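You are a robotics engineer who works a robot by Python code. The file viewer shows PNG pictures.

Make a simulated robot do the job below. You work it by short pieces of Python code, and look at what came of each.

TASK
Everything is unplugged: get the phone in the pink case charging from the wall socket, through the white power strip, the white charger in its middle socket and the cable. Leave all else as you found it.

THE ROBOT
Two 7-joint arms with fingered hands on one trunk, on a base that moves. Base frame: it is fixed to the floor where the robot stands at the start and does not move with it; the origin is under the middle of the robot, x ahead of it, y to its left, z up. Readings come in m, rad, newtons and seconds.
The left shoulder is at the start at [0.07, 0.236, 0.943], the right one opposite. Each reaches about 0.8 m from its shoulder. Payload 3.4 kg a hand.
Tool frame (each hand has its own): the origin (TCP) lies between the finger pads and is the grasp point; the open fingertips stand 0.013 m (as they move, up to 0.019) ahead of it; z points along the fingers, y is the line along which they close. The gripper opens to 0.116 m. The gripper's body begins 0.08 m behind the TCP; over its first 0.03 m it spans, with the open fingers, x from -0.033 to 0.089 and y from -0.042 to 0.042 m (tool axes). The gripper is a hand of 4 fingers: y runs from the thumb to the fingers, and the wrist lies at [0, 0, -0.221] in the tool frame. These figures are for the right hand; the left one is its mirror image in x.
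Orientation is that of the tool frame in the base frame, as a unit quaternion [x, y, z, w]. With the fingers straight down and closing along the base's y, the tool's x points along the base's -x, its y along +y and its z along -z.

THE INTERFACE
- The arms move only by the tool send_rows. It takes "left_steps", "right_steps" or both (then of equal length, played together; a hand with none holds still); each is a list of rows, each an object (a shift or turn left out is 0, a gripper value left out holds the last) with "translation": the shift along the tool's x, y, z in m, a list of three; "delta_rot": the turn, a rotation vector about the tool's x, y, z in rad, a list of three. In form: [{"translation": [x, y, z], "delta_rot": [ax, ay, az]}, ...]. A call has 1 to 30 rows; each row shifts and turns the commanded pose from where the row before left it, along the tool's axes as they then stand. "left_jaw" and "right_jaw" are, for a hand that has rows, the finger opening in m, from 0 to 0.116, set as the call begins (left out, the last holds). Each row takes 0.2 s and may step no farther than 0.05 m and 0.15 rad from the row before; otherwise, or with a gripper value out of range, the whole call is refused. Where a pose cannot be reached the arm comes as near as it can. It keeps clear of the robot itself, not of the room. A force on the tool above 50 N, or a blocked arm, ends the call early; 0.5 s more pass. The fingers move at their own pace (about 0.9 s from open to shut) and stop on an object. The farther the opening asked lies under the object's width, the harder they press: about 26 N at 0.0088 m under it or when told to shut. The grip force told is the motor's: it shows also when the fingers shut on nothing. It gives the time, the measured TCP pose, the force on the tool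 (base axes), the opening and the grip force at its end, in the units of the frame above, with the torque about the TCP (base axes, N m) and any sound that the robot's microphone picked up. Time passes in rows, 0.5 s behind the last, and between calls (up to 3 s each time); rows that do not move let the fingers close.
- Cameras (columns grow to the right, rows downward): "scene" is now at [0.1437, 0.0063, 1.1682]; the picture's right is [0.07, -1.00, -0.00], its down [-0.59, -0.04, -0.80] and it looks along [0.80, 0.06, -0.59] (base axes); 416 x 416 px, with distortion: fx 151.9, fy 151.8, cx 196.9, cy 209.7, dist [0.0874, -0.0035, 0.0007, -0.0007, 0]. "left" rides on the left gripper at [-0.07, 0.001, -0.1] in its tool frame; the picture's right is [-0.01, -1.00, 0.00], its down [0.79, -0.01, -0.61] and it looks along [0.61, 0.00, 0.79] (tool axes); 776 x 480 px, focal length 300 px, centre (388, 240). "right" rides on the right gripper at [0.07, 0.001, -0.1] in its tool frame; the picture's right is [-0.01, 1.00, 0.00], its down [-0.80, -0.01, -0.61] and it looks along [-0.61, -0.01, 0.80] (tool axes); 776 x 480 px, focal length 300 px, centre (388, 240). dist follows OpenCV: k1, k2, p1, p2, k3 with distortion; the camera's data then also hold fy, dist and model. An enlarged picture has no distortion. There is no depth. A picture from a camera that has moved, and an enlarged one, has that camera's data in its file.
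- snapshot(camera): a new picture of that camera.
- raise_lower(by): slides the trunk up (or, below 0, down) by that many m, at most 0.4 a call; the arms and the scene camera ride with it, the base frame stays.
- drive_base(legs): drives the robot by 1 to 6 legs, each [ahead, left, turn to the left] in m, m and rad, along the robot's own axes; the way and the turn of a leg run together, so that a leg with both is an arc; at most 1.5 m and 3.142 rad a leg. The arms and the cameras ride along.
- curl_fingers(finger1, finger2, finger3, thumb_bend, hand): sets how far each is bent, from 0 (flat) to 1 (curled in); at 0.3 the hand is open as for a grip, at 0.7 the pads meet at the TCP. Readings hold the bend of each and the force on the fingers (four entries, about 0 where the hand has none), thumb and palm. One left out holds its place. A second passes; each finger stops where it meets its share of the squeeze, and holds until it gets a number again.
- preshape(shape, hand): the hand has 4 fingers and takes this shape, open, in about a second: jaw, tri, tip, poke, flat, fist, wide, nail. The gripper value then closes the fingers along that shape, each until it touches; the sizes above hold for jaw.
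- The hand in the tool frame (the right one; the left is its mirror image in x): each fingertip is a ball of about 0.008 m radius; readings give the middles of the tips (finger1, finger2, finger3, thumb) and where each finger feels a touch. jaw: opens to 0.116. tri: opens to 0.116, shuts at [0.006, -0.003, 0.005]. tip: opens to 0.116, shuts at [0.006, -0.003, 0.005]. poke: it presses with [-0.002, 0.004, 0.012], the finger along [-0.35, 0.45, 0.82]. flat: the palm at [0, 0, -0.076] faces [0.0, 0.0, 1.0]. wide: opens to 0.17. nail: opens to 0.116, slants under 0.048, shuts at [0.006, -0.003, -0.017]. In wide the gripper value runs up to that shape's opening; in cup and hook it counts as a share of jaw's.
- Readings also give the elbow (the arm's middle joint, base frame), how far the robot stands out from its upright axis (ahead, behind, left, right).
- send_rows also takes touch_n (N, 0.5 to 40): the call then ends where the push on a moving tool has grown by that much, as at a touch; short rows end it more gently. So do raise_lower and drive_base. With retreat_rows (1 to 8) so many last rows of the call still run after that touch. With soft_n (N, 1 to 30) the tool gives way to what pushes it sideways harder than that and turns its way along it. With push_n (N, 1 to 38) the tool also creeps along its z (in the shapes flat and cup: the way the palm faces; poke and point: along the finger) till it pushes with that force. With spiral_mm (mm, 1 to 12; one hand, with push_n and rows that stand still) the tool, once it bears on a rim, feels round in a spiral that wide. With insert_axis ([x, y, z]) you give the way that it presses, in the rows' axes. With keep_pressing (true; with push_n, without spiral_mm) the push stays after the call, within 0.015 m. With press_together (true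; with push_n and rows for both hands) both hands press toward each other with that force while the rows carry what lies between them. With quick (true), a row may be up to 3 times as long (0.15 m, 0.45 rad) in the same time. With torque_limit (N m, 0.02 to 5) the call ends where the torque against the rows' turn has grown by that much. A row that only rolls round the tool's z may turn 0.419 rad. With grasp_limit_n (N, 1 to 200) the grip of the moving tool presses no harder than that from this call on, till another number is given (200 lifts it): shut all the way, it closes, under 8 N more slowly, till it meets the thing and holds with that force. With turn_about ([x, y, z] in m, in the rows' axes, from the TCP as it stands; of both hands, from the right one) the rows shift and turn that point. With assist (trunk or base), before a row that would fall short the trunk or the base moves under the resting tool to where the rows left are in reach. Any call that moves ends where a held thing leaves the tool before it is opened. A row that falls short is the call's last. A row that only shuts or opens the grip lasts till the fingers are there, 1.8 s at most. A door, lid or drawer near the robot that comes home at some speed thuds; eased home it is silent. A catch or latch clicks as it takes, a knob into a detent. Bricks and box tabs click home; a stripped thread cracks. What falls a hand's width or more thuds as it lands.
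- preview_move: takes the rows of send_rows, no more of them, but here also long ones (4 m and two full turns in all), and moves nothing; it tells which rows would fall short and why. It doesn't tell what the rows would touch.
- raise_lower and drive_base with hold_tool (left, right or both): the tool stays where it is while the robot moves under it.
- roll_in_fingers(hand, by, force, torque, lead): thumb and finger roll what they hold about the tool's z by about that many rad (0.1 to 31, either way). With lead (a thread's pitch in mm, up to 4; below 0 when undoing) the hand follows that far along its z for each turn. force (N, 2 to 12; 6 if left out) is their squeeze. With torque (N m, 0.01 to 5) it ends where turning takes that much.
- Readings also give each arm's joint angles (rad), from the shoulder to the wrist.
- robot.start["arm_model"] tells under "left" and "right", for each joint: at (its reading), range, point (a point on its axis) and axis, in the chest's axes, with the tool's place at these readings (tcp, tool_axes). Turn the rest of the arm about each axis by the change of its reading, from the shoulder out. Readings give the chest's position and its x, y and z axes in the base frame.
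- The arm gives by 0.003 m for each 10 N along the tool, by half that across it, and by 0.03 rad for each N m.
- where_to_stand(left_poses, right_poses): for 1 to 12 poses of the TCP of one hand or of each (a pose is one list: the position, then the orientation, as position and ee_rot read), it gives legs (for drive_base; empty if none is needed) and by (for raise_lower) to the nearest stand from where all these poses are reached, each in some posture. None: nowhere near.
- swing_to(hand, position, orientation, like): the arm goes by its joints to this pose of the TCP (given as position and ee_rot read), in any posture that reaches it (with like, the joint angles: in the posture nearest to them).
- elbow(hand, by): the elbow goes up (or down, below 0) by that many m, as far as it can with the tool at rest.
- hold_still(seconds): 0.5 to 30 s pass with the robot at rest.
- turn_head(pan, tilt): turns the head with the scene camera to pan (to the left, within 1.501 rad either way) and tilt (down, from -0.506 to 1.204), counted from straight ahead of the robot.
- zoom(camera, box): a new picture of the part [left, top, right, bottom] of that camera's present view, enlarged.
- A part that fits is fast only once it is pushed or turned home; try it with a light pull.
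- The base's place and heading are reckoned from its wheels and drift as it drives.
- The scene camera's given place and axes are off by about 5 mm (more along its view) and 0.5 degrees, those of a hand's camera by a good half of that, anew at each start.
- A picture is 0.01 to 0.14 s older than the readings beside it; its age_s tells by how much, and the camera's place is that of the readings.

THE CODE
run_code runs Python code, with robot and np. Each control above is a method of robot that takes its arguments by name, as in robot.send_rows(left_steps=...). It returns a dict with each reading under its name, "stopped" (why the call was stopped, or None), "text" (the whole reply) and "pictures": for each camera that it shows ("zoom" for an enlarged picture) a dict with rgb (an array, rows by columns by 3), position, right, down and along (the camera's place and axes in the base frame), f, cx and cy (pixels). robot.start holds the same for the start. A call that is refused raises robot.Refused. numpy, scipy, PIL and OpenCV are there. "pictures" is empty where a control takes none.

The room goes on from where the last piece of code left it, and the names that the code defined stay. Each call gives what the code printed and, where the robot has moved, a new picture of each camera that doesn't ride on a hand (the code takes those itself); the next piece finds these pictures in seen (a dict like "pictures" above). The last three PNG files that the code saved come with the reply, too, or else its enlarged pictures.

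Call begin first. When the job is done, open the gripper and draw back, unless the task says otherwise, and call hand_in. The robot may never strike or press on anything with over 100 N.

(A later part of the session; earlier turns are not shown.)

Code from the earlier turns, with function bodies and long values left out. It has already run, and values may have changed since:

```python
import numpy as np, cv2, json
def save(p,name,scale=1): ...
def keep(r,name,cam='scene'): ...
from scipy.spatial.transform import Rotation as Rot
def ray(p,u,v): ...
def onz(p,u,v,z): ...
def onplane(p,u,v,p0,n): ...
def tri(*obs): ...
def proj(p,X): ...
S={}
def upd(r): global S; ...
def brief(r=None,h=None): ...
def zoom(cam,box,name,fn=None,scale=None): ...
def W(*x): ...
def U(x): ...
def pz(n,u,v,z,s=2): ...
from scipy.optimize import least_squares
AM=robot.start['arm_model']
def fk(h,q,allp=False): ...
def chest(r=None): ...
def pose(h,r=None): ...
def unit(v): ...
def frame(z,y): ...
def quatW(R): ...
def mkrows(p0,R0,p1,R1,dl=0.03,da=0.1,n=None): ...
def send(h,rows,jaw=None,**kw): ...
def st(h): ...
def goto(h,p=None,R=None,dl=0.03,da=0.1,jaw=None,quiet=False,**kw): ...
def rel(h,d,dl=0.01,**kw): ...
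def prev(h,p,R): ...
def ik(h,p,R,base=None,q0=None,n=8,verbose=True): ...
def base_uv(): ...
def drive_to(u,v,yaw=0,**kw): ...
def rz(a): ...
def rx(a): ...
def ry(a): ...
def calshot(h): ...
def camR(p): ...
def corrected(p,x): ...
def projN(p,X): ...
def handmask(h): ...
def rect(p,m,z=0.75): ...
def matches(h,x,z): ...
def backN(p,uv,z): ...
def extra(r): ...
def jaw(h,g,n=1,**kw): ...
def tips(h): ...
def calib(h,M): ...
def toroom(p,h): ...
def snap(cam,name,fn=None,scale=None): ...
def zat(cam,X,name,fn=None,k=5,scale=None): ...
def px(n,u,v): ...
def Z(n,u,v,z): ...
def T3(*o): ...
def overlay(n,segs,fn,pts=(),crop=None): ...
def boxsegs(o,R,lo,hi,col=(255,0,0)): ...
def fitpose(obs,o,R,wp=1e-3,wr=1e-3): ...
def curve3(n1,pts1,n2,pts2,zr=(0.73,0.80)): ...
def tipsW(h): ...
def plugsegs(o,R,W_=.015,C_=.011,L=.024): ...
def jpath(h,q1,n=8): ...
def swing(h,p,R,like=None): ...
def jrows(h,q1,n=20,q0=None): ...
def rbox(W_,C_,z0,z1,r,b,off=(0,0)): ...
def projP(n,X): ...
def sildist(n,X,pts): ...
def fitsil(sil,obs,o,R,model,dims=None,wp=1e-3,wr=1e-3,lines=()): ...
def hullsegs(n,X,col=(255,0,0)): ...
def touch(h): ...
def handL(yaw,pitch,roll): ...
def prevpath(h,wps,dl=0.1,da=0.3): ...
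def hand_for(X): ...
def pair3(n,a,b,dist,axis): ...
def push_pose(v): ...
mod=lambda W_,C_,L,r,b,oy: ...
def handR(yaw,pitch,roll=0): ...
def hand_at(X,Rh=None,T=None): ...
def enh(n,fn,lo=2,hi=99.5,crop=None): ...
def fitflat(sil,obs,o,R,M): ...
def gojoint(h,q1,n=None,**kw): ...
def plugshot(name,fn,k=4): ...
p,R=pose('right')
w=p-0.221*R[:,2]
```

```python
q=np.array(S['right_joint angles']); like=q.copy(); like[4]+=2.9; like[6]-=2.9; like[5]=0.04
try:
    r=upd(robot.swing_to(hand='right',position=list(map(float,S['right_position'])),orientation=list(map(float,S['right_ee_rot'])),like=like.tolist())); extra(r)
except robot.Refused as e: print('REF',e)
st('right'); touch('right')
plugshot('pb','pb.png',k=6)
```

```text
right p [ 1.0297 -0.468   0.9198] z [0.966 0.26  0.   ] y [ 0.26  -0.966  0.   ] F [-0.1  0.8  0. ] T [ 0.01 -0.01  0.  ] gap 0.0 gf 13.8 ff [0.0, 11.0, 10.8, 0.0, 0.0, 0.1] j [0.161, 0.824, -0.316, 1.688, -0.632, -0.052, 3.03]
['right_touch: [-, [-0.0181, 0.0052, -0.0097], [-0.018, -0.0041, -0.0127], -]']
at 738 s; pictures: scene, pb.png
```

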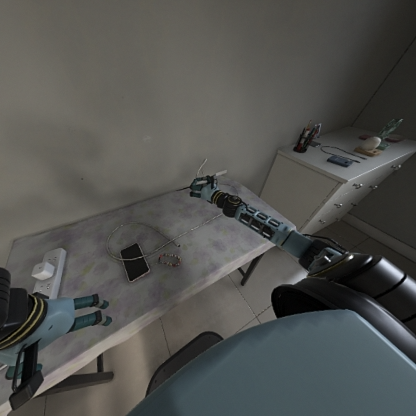

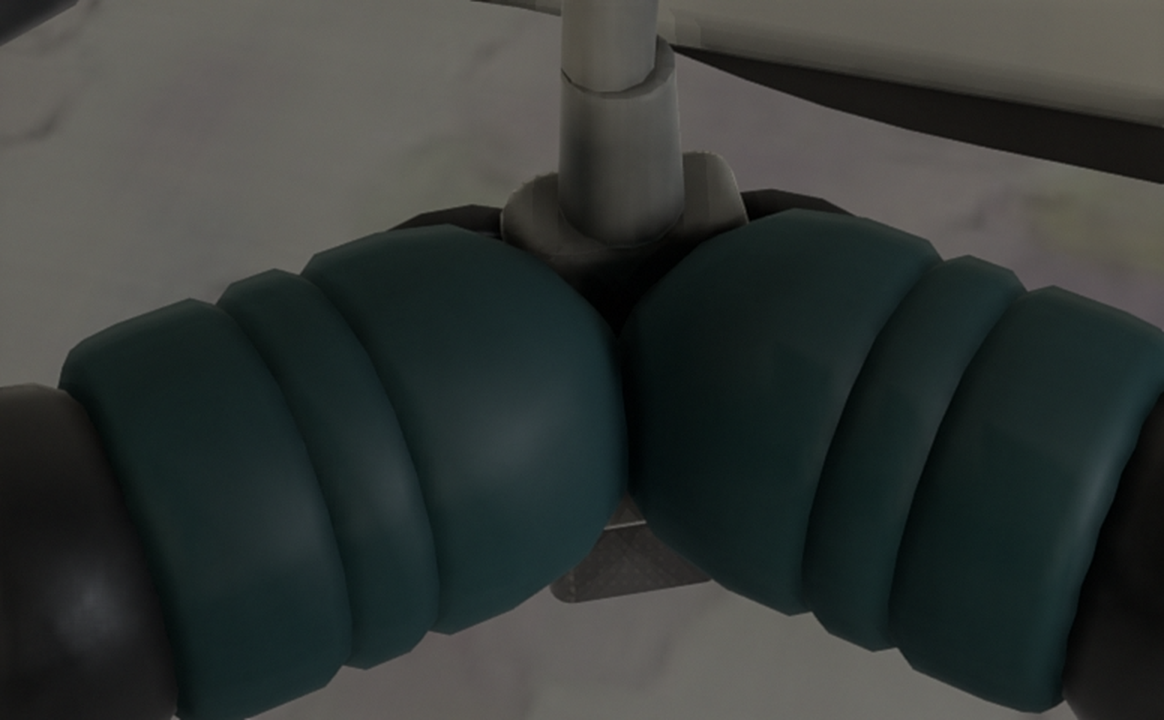

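```python
pT=np.array([1.02,-0.45,0.92]); RT=handR(5,0)
sol=ik('right',pT,RT,q0=np.array([0.16,0.8,-0.32,1.69,2.0,0.2,0.3]),n=1)
jpath('right',sol[0][1],6)
try: swing('right',pT,RT,like=sol[0][1])
except robot.Refused as e: print('REF',e)
touch('right')
plugshot('pb','pb.png',k=6)
```

```text
margin 0.56 [ 0.53  1.05 -0.95  1.8   2.3   0.61  0.38] elbow [ 0.55 -0.63  1.  ]
tcp [ 1.03 -0.47  0.92] cam [ 0.93 -0.49  1.  ] wrist [ 0.81 -0.53  0.92] elbow [ 0.52 -0.6   0.94]
tcp [ 1.02 -0.42  0.93] cam [ 0.92 -0.46  1.01] wrist [ 0.82 -0.51  0.92] elbow [ 0.53 -0.61  0.95]
tcp [ 1.   -0.38  0.95] cam [ 0.91 -0.44  1.02] wrist [ 0.82 -0.5   0.93] elbow [ 0.53 -0.61  0.96]
tcp [ 1.   -0.37  0.97] cam [ 0.9  -0.43  1.03] wrist [ 0.81 -0.49  0.93] elbow [ 0.54 -0.62  0.97]
tcp [ 1.   -0.38  0.98] cam [ 0.9  -0.44  1.03] wrist [ 0.81 -0.48  0.93] elbow [ 0.55 -0.62  0.98]
tcp [ 1.02 -0.41  0.97] cam [ 0.91 -0.45  1.02] wrist [ 0.81 -0.47  0.92] elbow [ 0.55 -0.63  0.99]
tcp [ 1.02 -0.45  0.92] cam [ 0.92 -0.46  1.  ] wrist [ 0.8  -0.47  0.92] elbow [ 0.55 -0.63  1.  ]
REF it found no way there; nothing moved
['right_touch: [-, [-0.0181, 0.0052, -0.0097], [-0.018, -0.0041, -0.0127], -]']
at 738 s; pictures: scene, pb.png
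```

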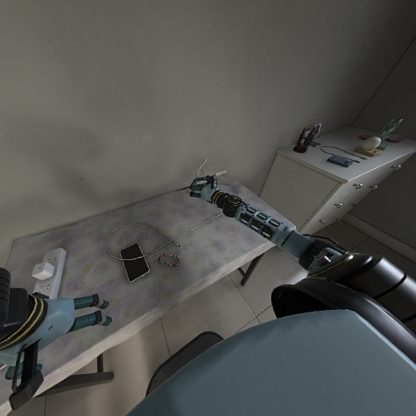

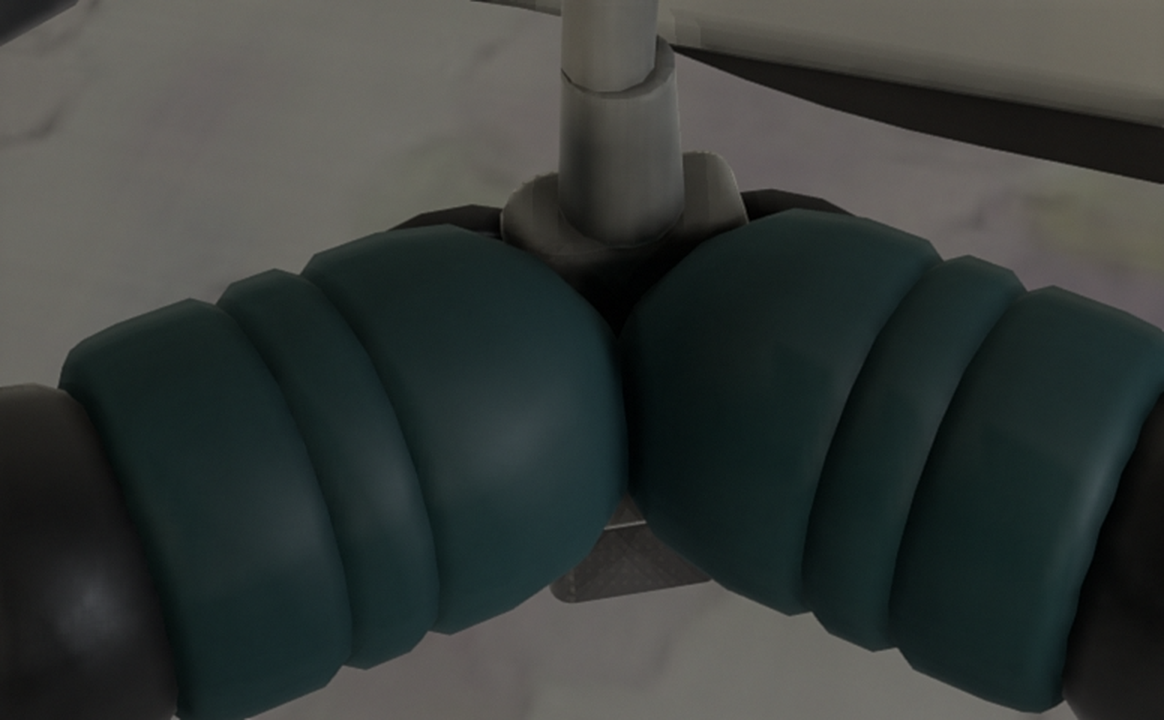

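```python
p,R=pose('right'); w=p-0.221*R[:,2]
def aboutw(yaw,pitch):
    Rn=handR(yaw,pitch); r=goto('right',w+0.221*Rn[:,2],Rn,dl=0.012,da=0.04,quiet=True)
    p,R=pose('right'); f=unit(p-0.221*R[:,2]-U(S['right_elbow']))
    print(yaw,pitch,S['right_joint angles'],'forearm',np.degrees([np.arctan2(f[1],f[0]),-np.arcsin(f[2])]).round(1),S['right_finger forces'][1:3])
aboutw(15,18); aboutw(27,17); aboutw(35,6)
```

```text
15 18 [0.447, 1.082, -0.805, 1.686, -0.089, -0.232, 2.803] forearm [22.4 15.6] [11.0, 10.6]
27 17 [0.569, 1.138, -0.967, 1.691, 0.061, -0.033, 2.674] forearm [23.6 18.8] [10.9, 10.7]
35 6 [0.4, 1.065, -0.738, 1.686, 0.101, 0.175, 2.512] forearm [21.  14.3] [10.9, 10.6]
at 743 s; pictures: scene
```

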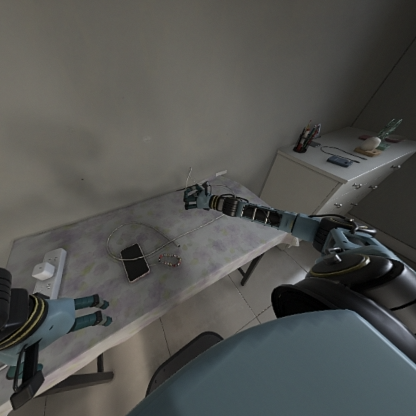

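```python
aboutw(32,-8); aboutw(18,-10); aboutw(5,-6); aboutw(-5,0)
touch('right')
plugshot('pb','pb.png',k=6); snap('right','r','r.png'); snap('scene','s','s.png')
```

```text
32 -8 [0.209, 0.904, -0.429, 1.684, 0.148, 0.274, 2.334] forearm [16.9  6.5] [10.8, 10.7]
18 -10 [0.124, 0.717, -0.206, 1.682, 0.131, 0.127, 2.173] forearm [11.   1.2] [10.9, 10.7]
5 -6 [0.099, 0.552, -0.052, 1.684, 0.07, -0.073, 2.068] forearm [ 4.  -4.9] [11.0, 10.8]
-5 0 [0.094, 0.415, 0.052, 1.688, -0.028, -0.239, 2.002] forearm [-1.9 -7.9] [11.1, 11.0]
['right_touch: [-, [-0.018, 0.0048, -0.0102], [-0.0175, -0.0037, -0.0116], -]']
at 751 s; pictures: scene, pb.png, r.png, s.png
```

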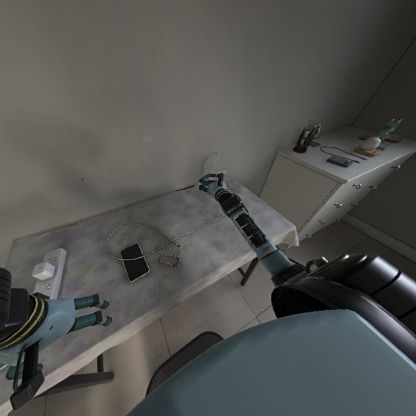

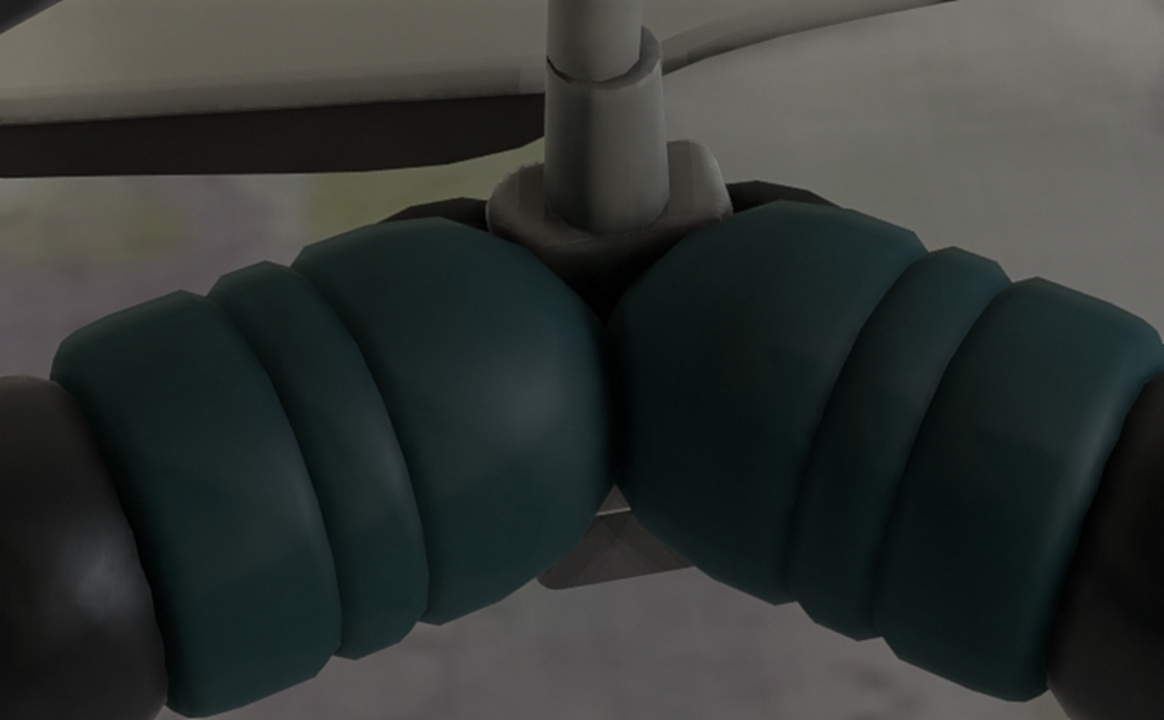

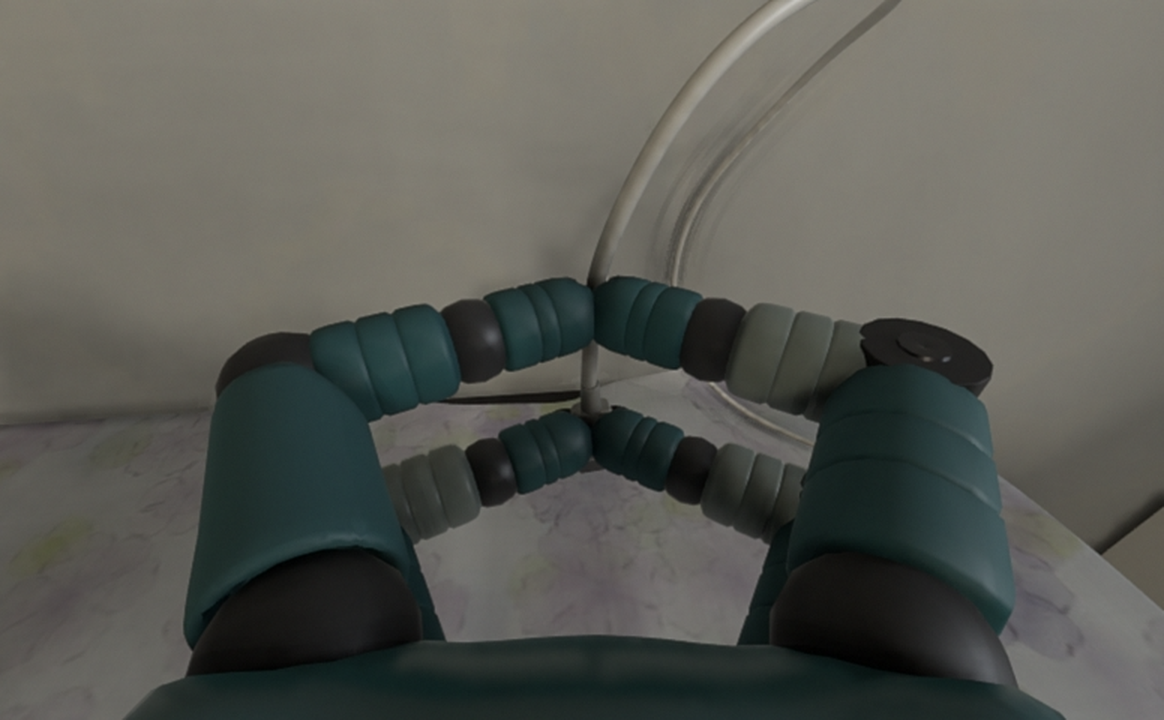

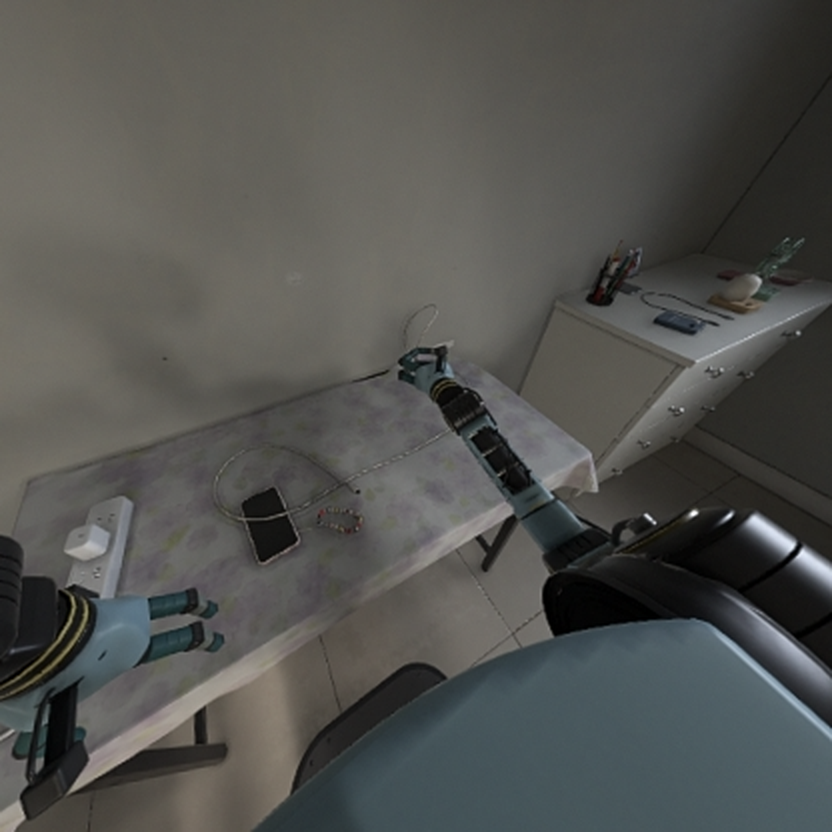

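```python
def ikm(h,p,R,base,q0,w=0.3):
    c=np.array([base[0],base[1],base[3]]); C=Rot.from_euler('z',base[2]).as_matrix()
    pl=C.T@(np.array(p)-c); Rl=C.T@R
    rg=np.array(AM[h]['range']); lo,hi=rg[:,0],rg[:,1]
    def f(q):
        a,b=fk(h,q); return np.r_[(a-pl)*100,Rot.from_matrix(b@Rl.T).as_rotvec()*30,w*np.exp(-(q-lo)/0.2),w*np.exp(-(hi-q)/0.2)]
    s=least_squares(f,np.clip(q0,lo+.01,hi-.01),bounds=(lo,hi),max_nfev=200)
    print(base,'err %.3f margin %.2f'%(np.linalg.norm(s.fun[:6]),np.minimum(s.x-lo,hi-s.x).min()),s.x.round(2),'elbow',(c+C@fk(h,s.x,True)[2][3]).round(2)); return s.x
for yaw in (-6,-18):
    Rh=handR(yaw,0); T=np.array([0.961,0.131,0.861])+0.0115*Rh[:,2]
    for base in [(0.38,0.05,0.4,1.12),(0.35,0.15,0.2,1.12),(0.35,0.15,0.4,1.12),(0.35,0.15,0.4,1.05),(0.33,0.1,0.5,1.05),(0.33,0.2,0.2,1.08)]:
        ikm('right',T,Rh,base,np.array([0.2,0.0,-0.6,1.6,-1.2,-1.1,2.7]))
```

```text
(0.38, 0.05, 0.4, 1.12) err 0.030 margin 0.01 [ 0.09 -0.09 -0.5   1.57 -1.53 -1.01  3.  ] elbow [ 0.56 -0.09  0.85]
(0.35, 0.15, 0.2, 1.12) err 0.027 margin 0.05 [ 0.07 -0.12 -0.38  1.58 -1.51 -0.7   2.95] elbow [ 0.5  -0.02  0.85]
(0.35, 0.15, 0.4, 1.12) err 0.019 margin 0.09 [-0.09 -0.09 -0.18  1.78 -1.5  -0.68  2.92] elbow [ 0.5  -0.01  0.85]
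(0.35, 0.15, 0.4, 1.05) err 0.001 margin 0.36 [-0.01  0.04 -0.28  1.97 -1.19 -0.87  2.64] elbow [ 0.53 -0.03  0.78]
(0.33, 0.1, 0.5, 1.05) err 0.001 margin 0.32 [ 0.06  0.02 -0.26  1.88 -1.24 -0.93  2.68] elbow [ 0.54 -0.05  0.78]
(0.33, 0.2, 0.2, 1.08) err 0.002 margin 0.30 [ 0.08 -0.04 -0.29  1.74 -1.22 -0.65  2.7 ] elbow [0.49 0.01 0.81]
(0.38, 0.05, 0.4, 1.12) err 0.885 margin 0.00 [ 0.2  -0.18 -0.52  1.42 -1.57 -1.25  3.  ] elbow [ 0.58 -0.05  0.86]
(0.35, 0.15, 0.2, 1.12) err 0.434 margin 0.00 [ 0.18 -0.17 -0.45  1.44 -1.56 -0.98  3.  ] elbow [0.52 0.   0.86]
(0.35, 0.15, 0.4, 1.12) err 0.027 margin 0.02 [ 0.04 -0.06 -0.31  1.64 -1.53 -1.02  2.98] elbow [ 0.53 -0.    0.85]
(0.35, 0.15, 0.4, 1.05) err 0.002 margin 0.26 [ 0.1   0.   -0.37  1.83 -1.35 -1.13  2.74] elbow [ 0.55 -0.01  0.78]
(0.33, 0.1, 0.5, 1.05) err 0.003 margin 0.23 [ 0.19 -0.02 -0.33  1.72 -1.38 -1.19  2.78] elbow [ 0.56 -0.03  0.79]
(0.33, 0.2, 0.2, 1.08) err 0.007 margin 0.16 [ 0.18 -0.09 -0.37  1.61 -1.4  -0.92  2.84] elbow [0.51 0.03 0.82]
at 751 s; pictures: none, as the robot has not moved
```

```python
aboutw(5,22); aboutw(30,25); aboutw(55,22); aboutw(68,8); touch('right')
```

```text
5 22 [0.147, 0.761, -0.255, 1.681, 0.37, -0.471, 2.002] forearm [12.3  1. ] [10.9, 10.8]
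30 25 [0.562, 1.129, -0.956, 1.689, 1.22, -0.161, 1.491] forearm [24.1 17.9] [10.8, 10.7]
55 22 [0.379, 1.056, -0.703, 1.695, 2.168, -0.517, 0.314] forearm [21.  13.2] [10.7, 10.5]
68 8 [0.239, 0.941, -0.485, 1.679, 2.414, -0.796, 0.0] forearm [18.3  8.4] [10.9, 10.4]
['right_touch: [-, [-0.018, 0.0049, -0.0099], [-0.0174, -0.0032, -0.0118], -]']
at 761 s; pictures: scene
```

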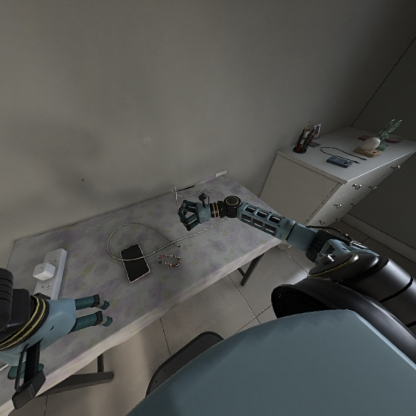

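```python
aboutw(35,8); aboutw(10,6); aboutw(-8,0); touch('right')
plugshot('pb','pb.png',k=6); snap('right','r','r.png'); snap('scene','s','s.png')
```

```text
35 8 [0.241, 0.942, -0.497, 1.679, 2.351, -0.215, 0.133] forearm [18.5  9.5] [10.9, 10.6]
10 6 [0.307, 0.998, -0.602, 1.676, 2.409, 0.251, 0.187] forearm [19.4 12.5] [8.9, 10.3]
-8 0 [0.236, 0.93, -0.478, 1.677, 2.351, 0.529, 0.18] forearm [17.5  8.2] [8.8, 10.2]
['right_touch: [-, [-0.0181, 0.0054, -0.0104], [-0.0183, -0.0046, -0.0119], -]']
at 770 s; pictures: scene, pb.png, r.png, s.png
```

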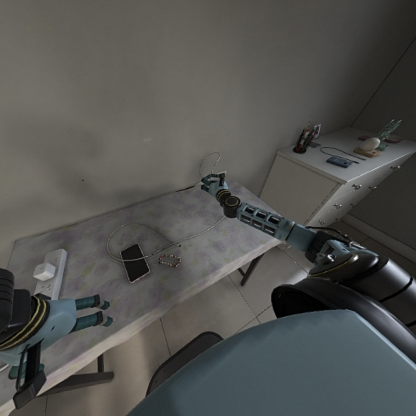

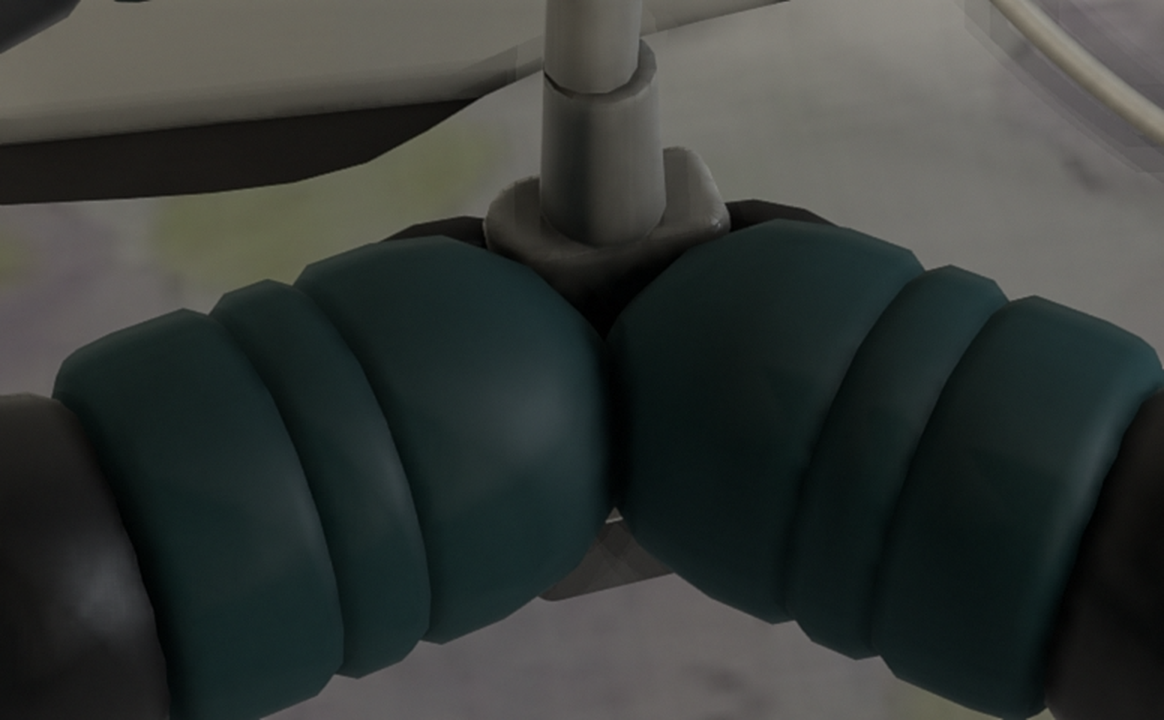

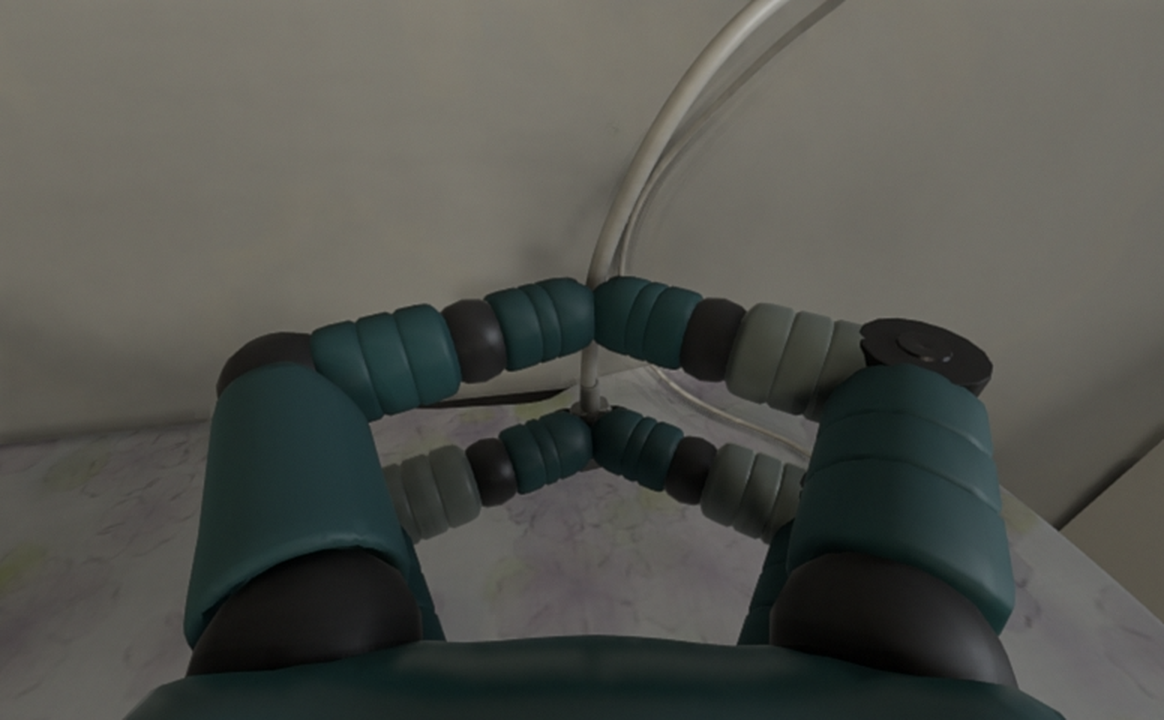

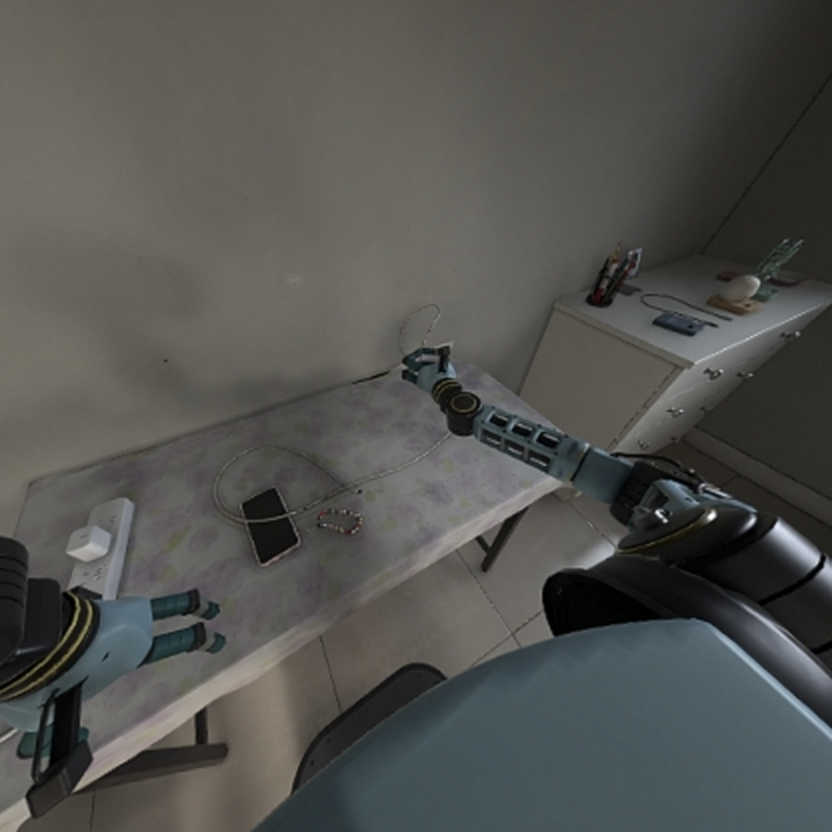

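```python
goto('right',np.array([0.99,-0.34,0.90]),handR(-5,0),dl=0.012,da=0.04); touch('right')
upd(robot.turn_head(pan=-0.3,tilt=0.75))
plugshot('pb','pb.png',k=6); snap('right','r','r.png'); snap('scene','s','s.png')
```

```text
right p [ 0.9913 -0.3402  0.8989] z [ 0.997 -0.083  0.002] y [-0.083 -0.997 -0.003] F [ 0.3 -0.6 -0.6] T [ 0.02 -0.03  0.  ] gap 0.0 gf 13.7 ff [0.1, 0.1, 0.1, 0.1, 0.0, 0.1] j [0.257, 0.531, -0.738, 1.841, 2.201, 0.873, -0.103]
   err [ 0.0013 -0.0002 -0.0011] [ 0.003 -0.003  0.004]
[]
at 776 s; pictures: scene, pb.png, r.png, s.png
```

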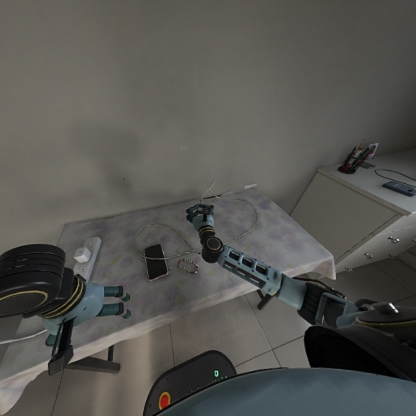

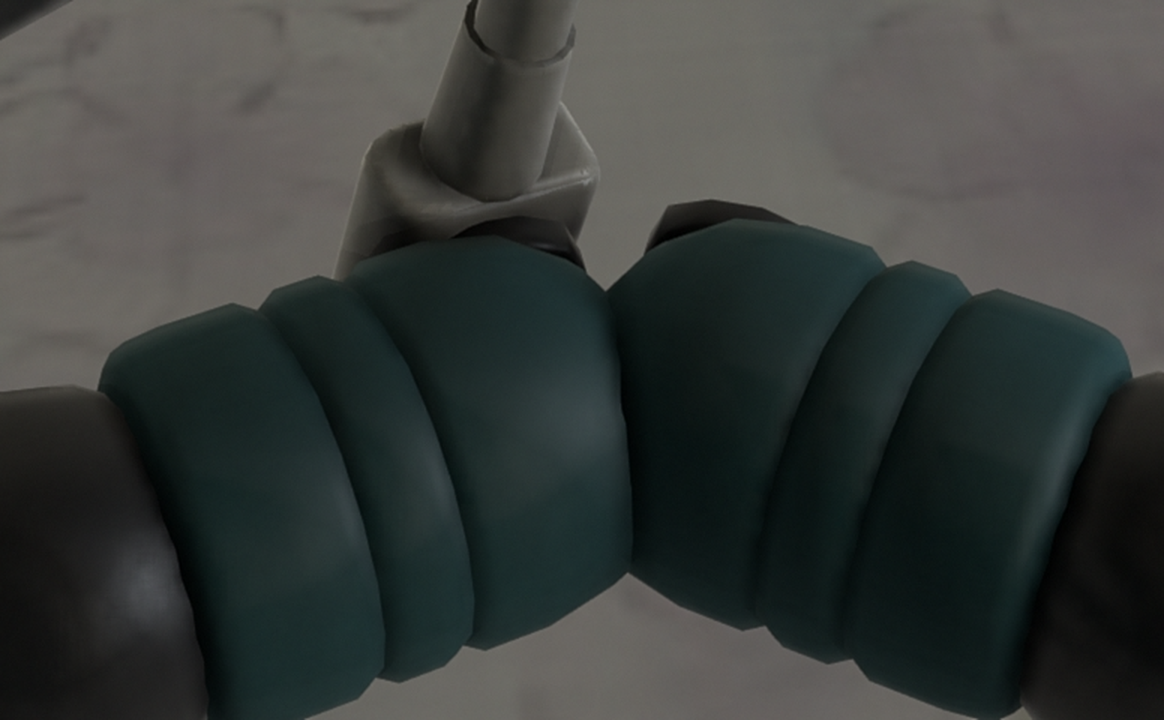

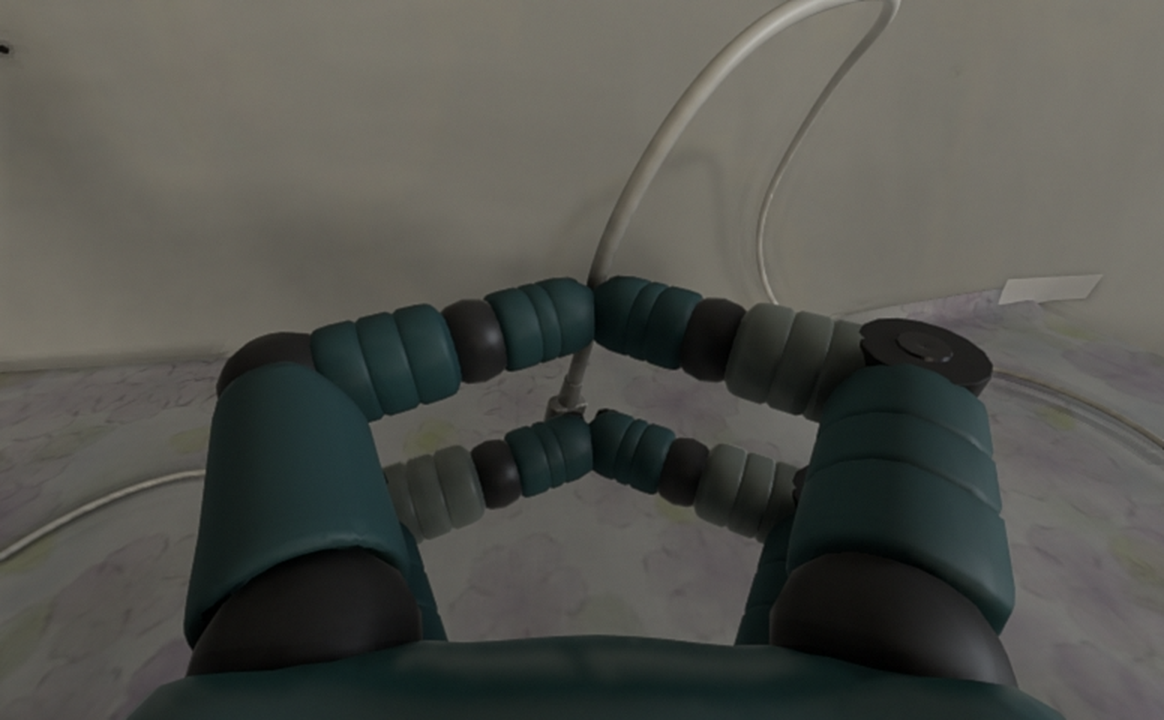

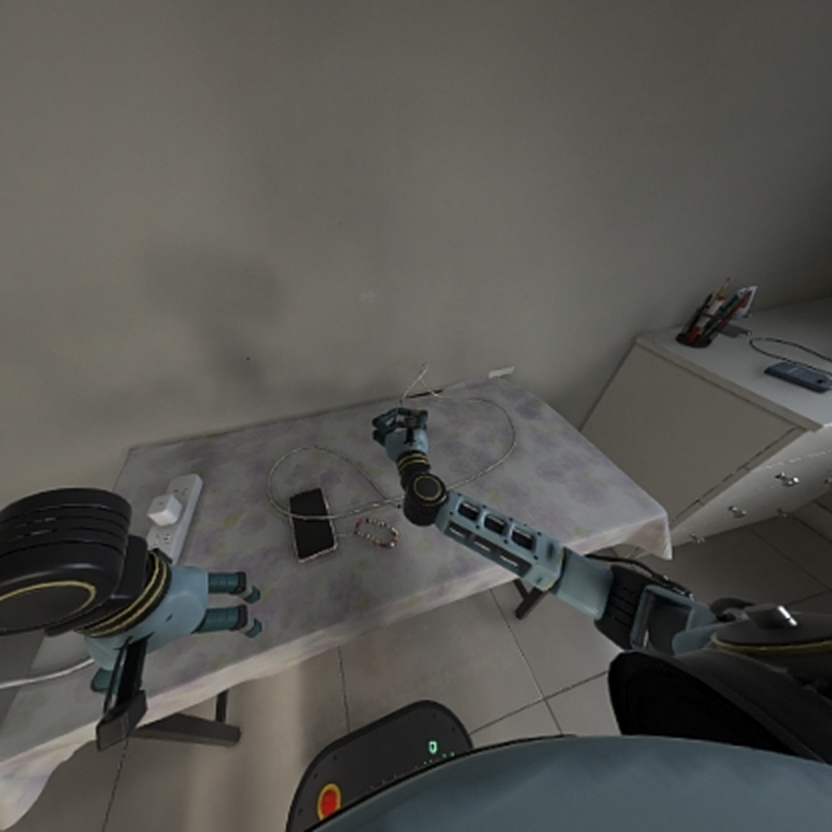

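```python
CG=np.array([0.019,0,-0.0105])
p,R=pose('right'); cg=p+R@CG; print(cg)
Rn=handR(10,10)
goto('right',hand_at([cg[0]+0.005,cg[1]+0.0,0.85],Rn,CG),Rn,dl=0.008,da=0.03); touch('right')
print(U(S['right_elbow']))
p,R=pose('right')
snap('right','r','r.png')
zat('scene',p,'zs','zs.png',k=10)
```

```text
[ 0.9801 -0.3377  0.9177]
right p [ 0.9919 -0.3365  0.8316] z [ 0.971  0.163 -0.176] y [ 0.166 -0.986 -0.001] F [ 0.1 -0.2  0. ] T [ 0.01  0.   -0.03] gap 0.0 gf 13.9 ff [0.1, 0.0, 0.1, 0.0, 0.0, 0.0] j [0.274, 0.684, -0.778, 1.77, 2.443, 0.571, -0.122]
   err [-0.      0.      0.0021] [ 0.     0.003 -0.008]
[]
[ 0.5424 -0.5634  0.9202]
at 781 s; pictures: scene, r.png, zs.png
```

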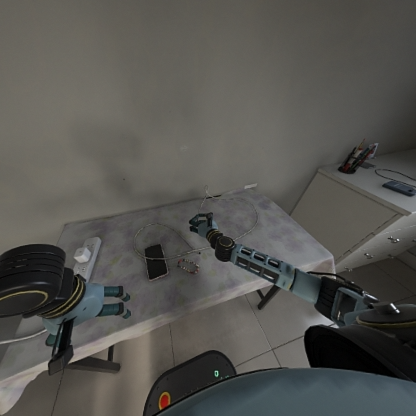

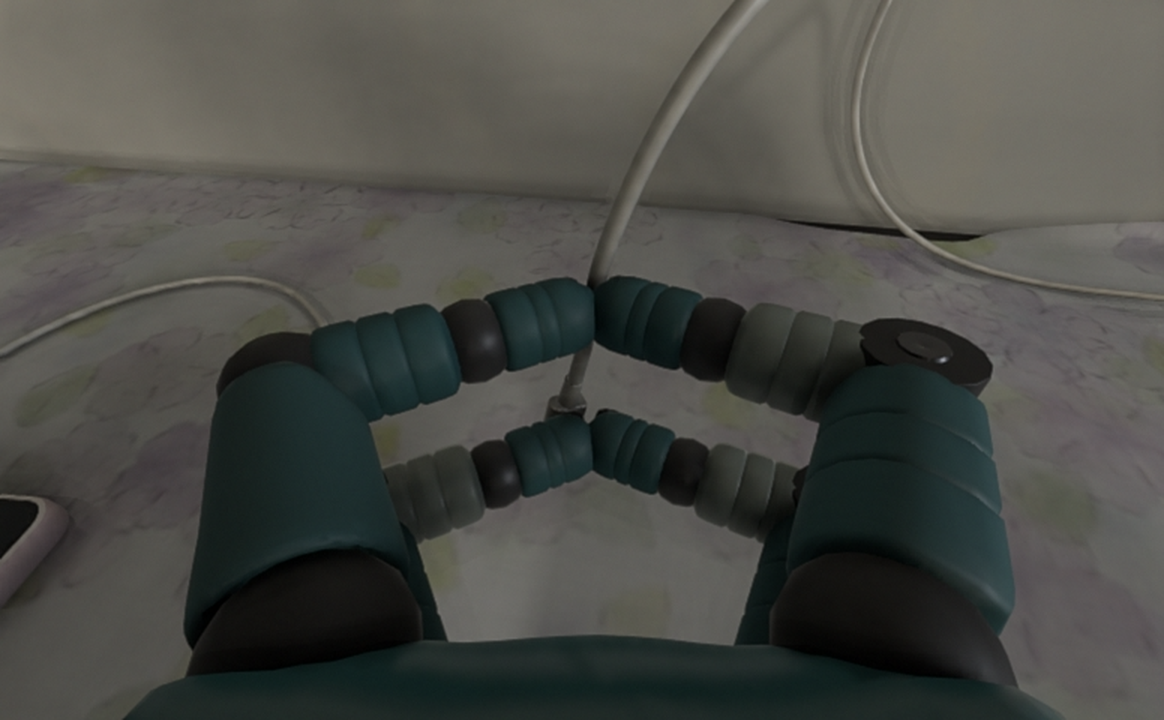

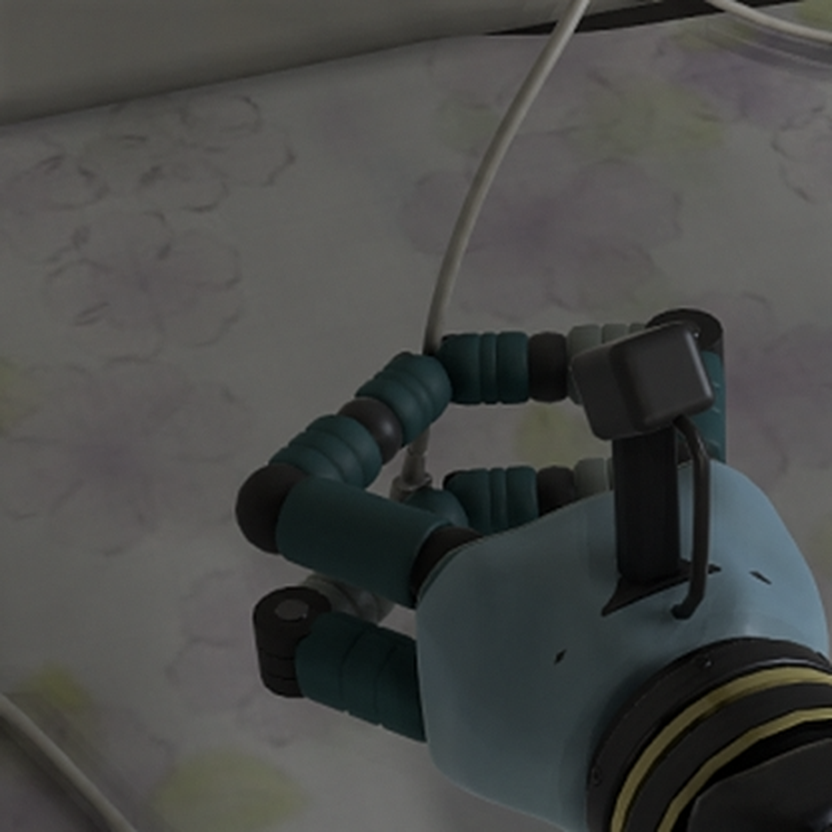

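```python
TP=np.array([-0.037,-0.008,-0.004])
Rn=handR(15,38)
tgt=hand_at([0.965,-0.345,0.756],Rn,TP); print(tgt)
prev('right',tgt,Rn)
goto('right',tgt+[0,0,0.02],Rn,dl=0.008,da=0.03); touch('right')
snap('right','r','r.png')
p,R=pose('right'); zat('scene',p,'zs','zs.png',k=4)
```

```text
[ 0.9921 -0.346   0.7827]
right hand would fall short: row 2 (row 2: joint 3, 5 at its end (1 is at the shoulder); short by 0.018 m and 0.192 rad; another posture of the arm reaches the last pose; with assist the robot looks for a place from which the rows are in reach)
right fingertips at the last pose, as now bent (base frame): [[0.905, -0.537, 0.807], [0.88, -0.537, 0.779], [0.879, -0.527, 0.779], [0.903, -0.524, 0.808]]
right p [ 0.9894 -0.3498  0.8026] z [ 0.835  0.245 -0.492] y [ 0.274 -0.962 -0.015] F [-0.2  0.1 -0.4] T [ 0.02 -0.06 -0.03] gap 0.0 gf 14.0 ff [0.1, 0.0, 0.0, 0.0, 0.0, 0.1] j [1.763, 0.661, -2.567, 1.785, 2.848, 0.693, 0.815]
   err [-0.0027 -0.0038 -0.0001] [ 0.054 -0.139  0.014]
[]
at 791 s; pictures: scene, r.png, zs.png
```

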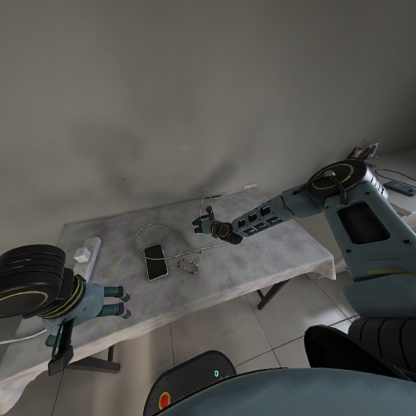

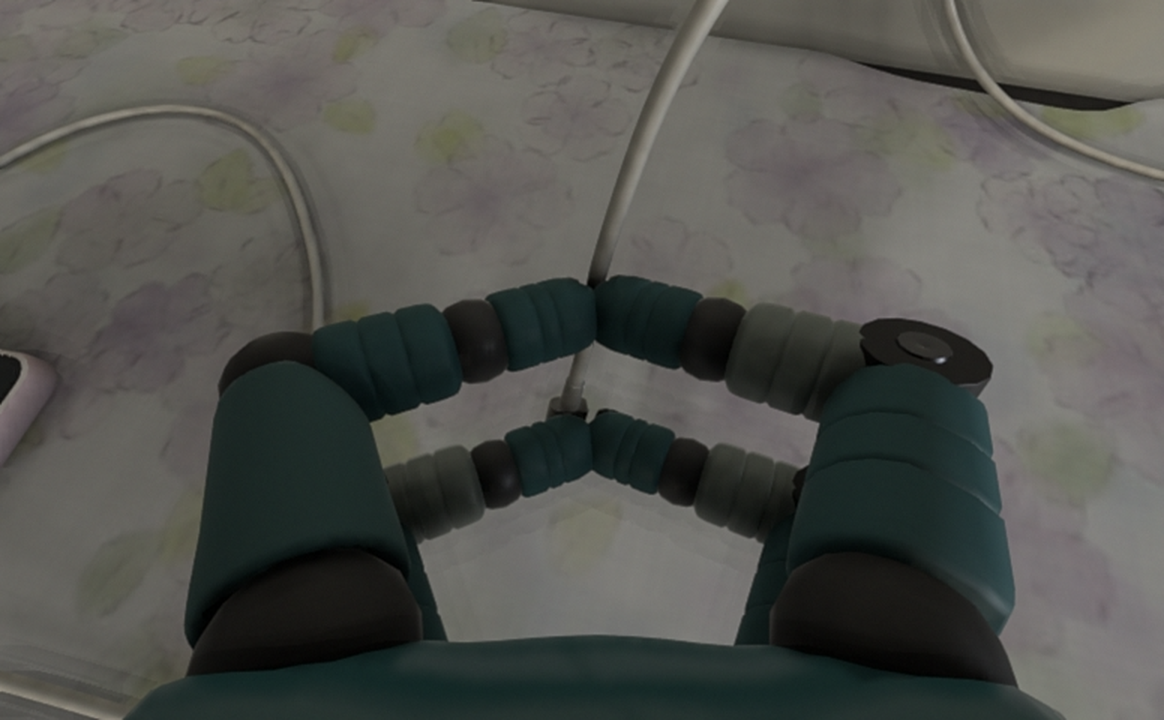

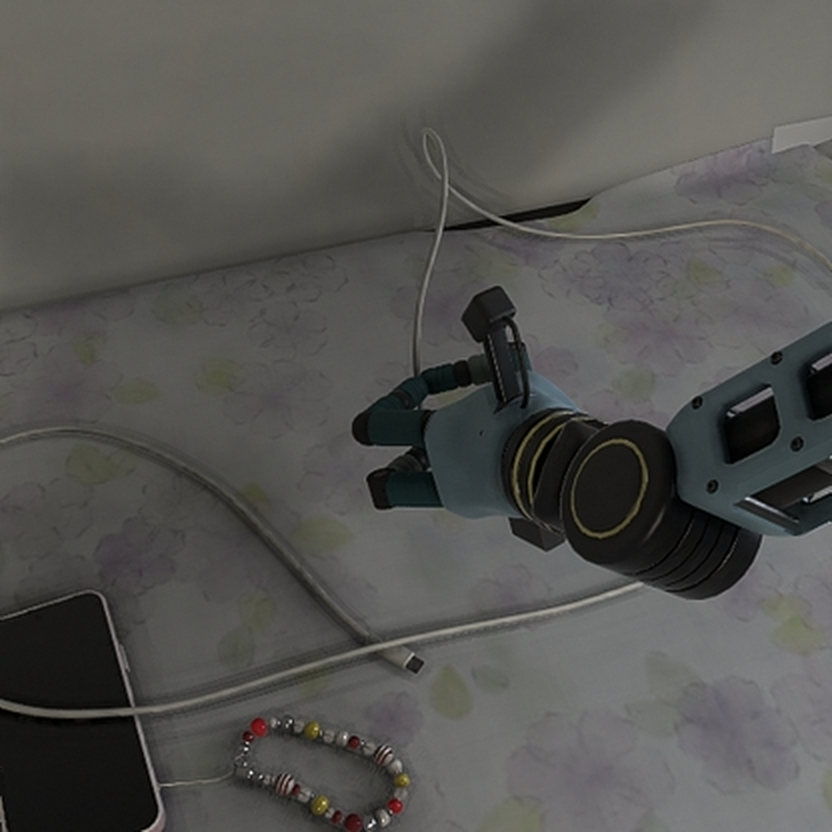

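```python
goto('right',np.array([1.0,-0.33,0.835]),handR(15,15),dl=0.01,da=0.04); print(U(S['right_elbow']))
drive_to(0.385,-0.0,0.012); st('right')
upd(robot.turn_head(pan=-0.2,tilt=0.75))
snap('right','r','r.png')
p,R=pose('right'); zat('scene',p+[0,-0.1,-0.05],'zs','zs.png',k=3)
```

```text
right p [ 1.0016 -0.3313  0.8363] z [ 0.932  0.249 -0.262] y [ 0.259 -0.966  0.003] F [-0.5 -0.3 -0.2] T [0.03 0.02 0.  ] gap 0.0 gf 14.1 ff [0.1, 0.0, 0.1, 0.0, 0.1, 0.1] j [1.506, 0.766, -2.272, 1.77, 2.616, 0.871, 0.719]
   err [ 0.0016 -0.0013  0.0013] [-0.004  0.003  0.001]
[ 0.6702 -0.5791  1.0982]
base [0.3824 0.0072 0.019  1.1302]
right p [ 0.9986 -0.1472  0.8363] z [ 0.933  0.248 -0.263] y [ 0.259 -0.966  0.008] F [1.  0.7 0.6] T [ 0.01  0.01 -0.01] gap 0.0 gf 14.0 ff [0.1, 0.0, 0.0, 0.0, 0.0, 0.1] j [1.506, 0.77, -2.272, 1.768, 2.611, 0.869, 0.724]
at 795 s; pictures: scene, r.png, zs.png
```

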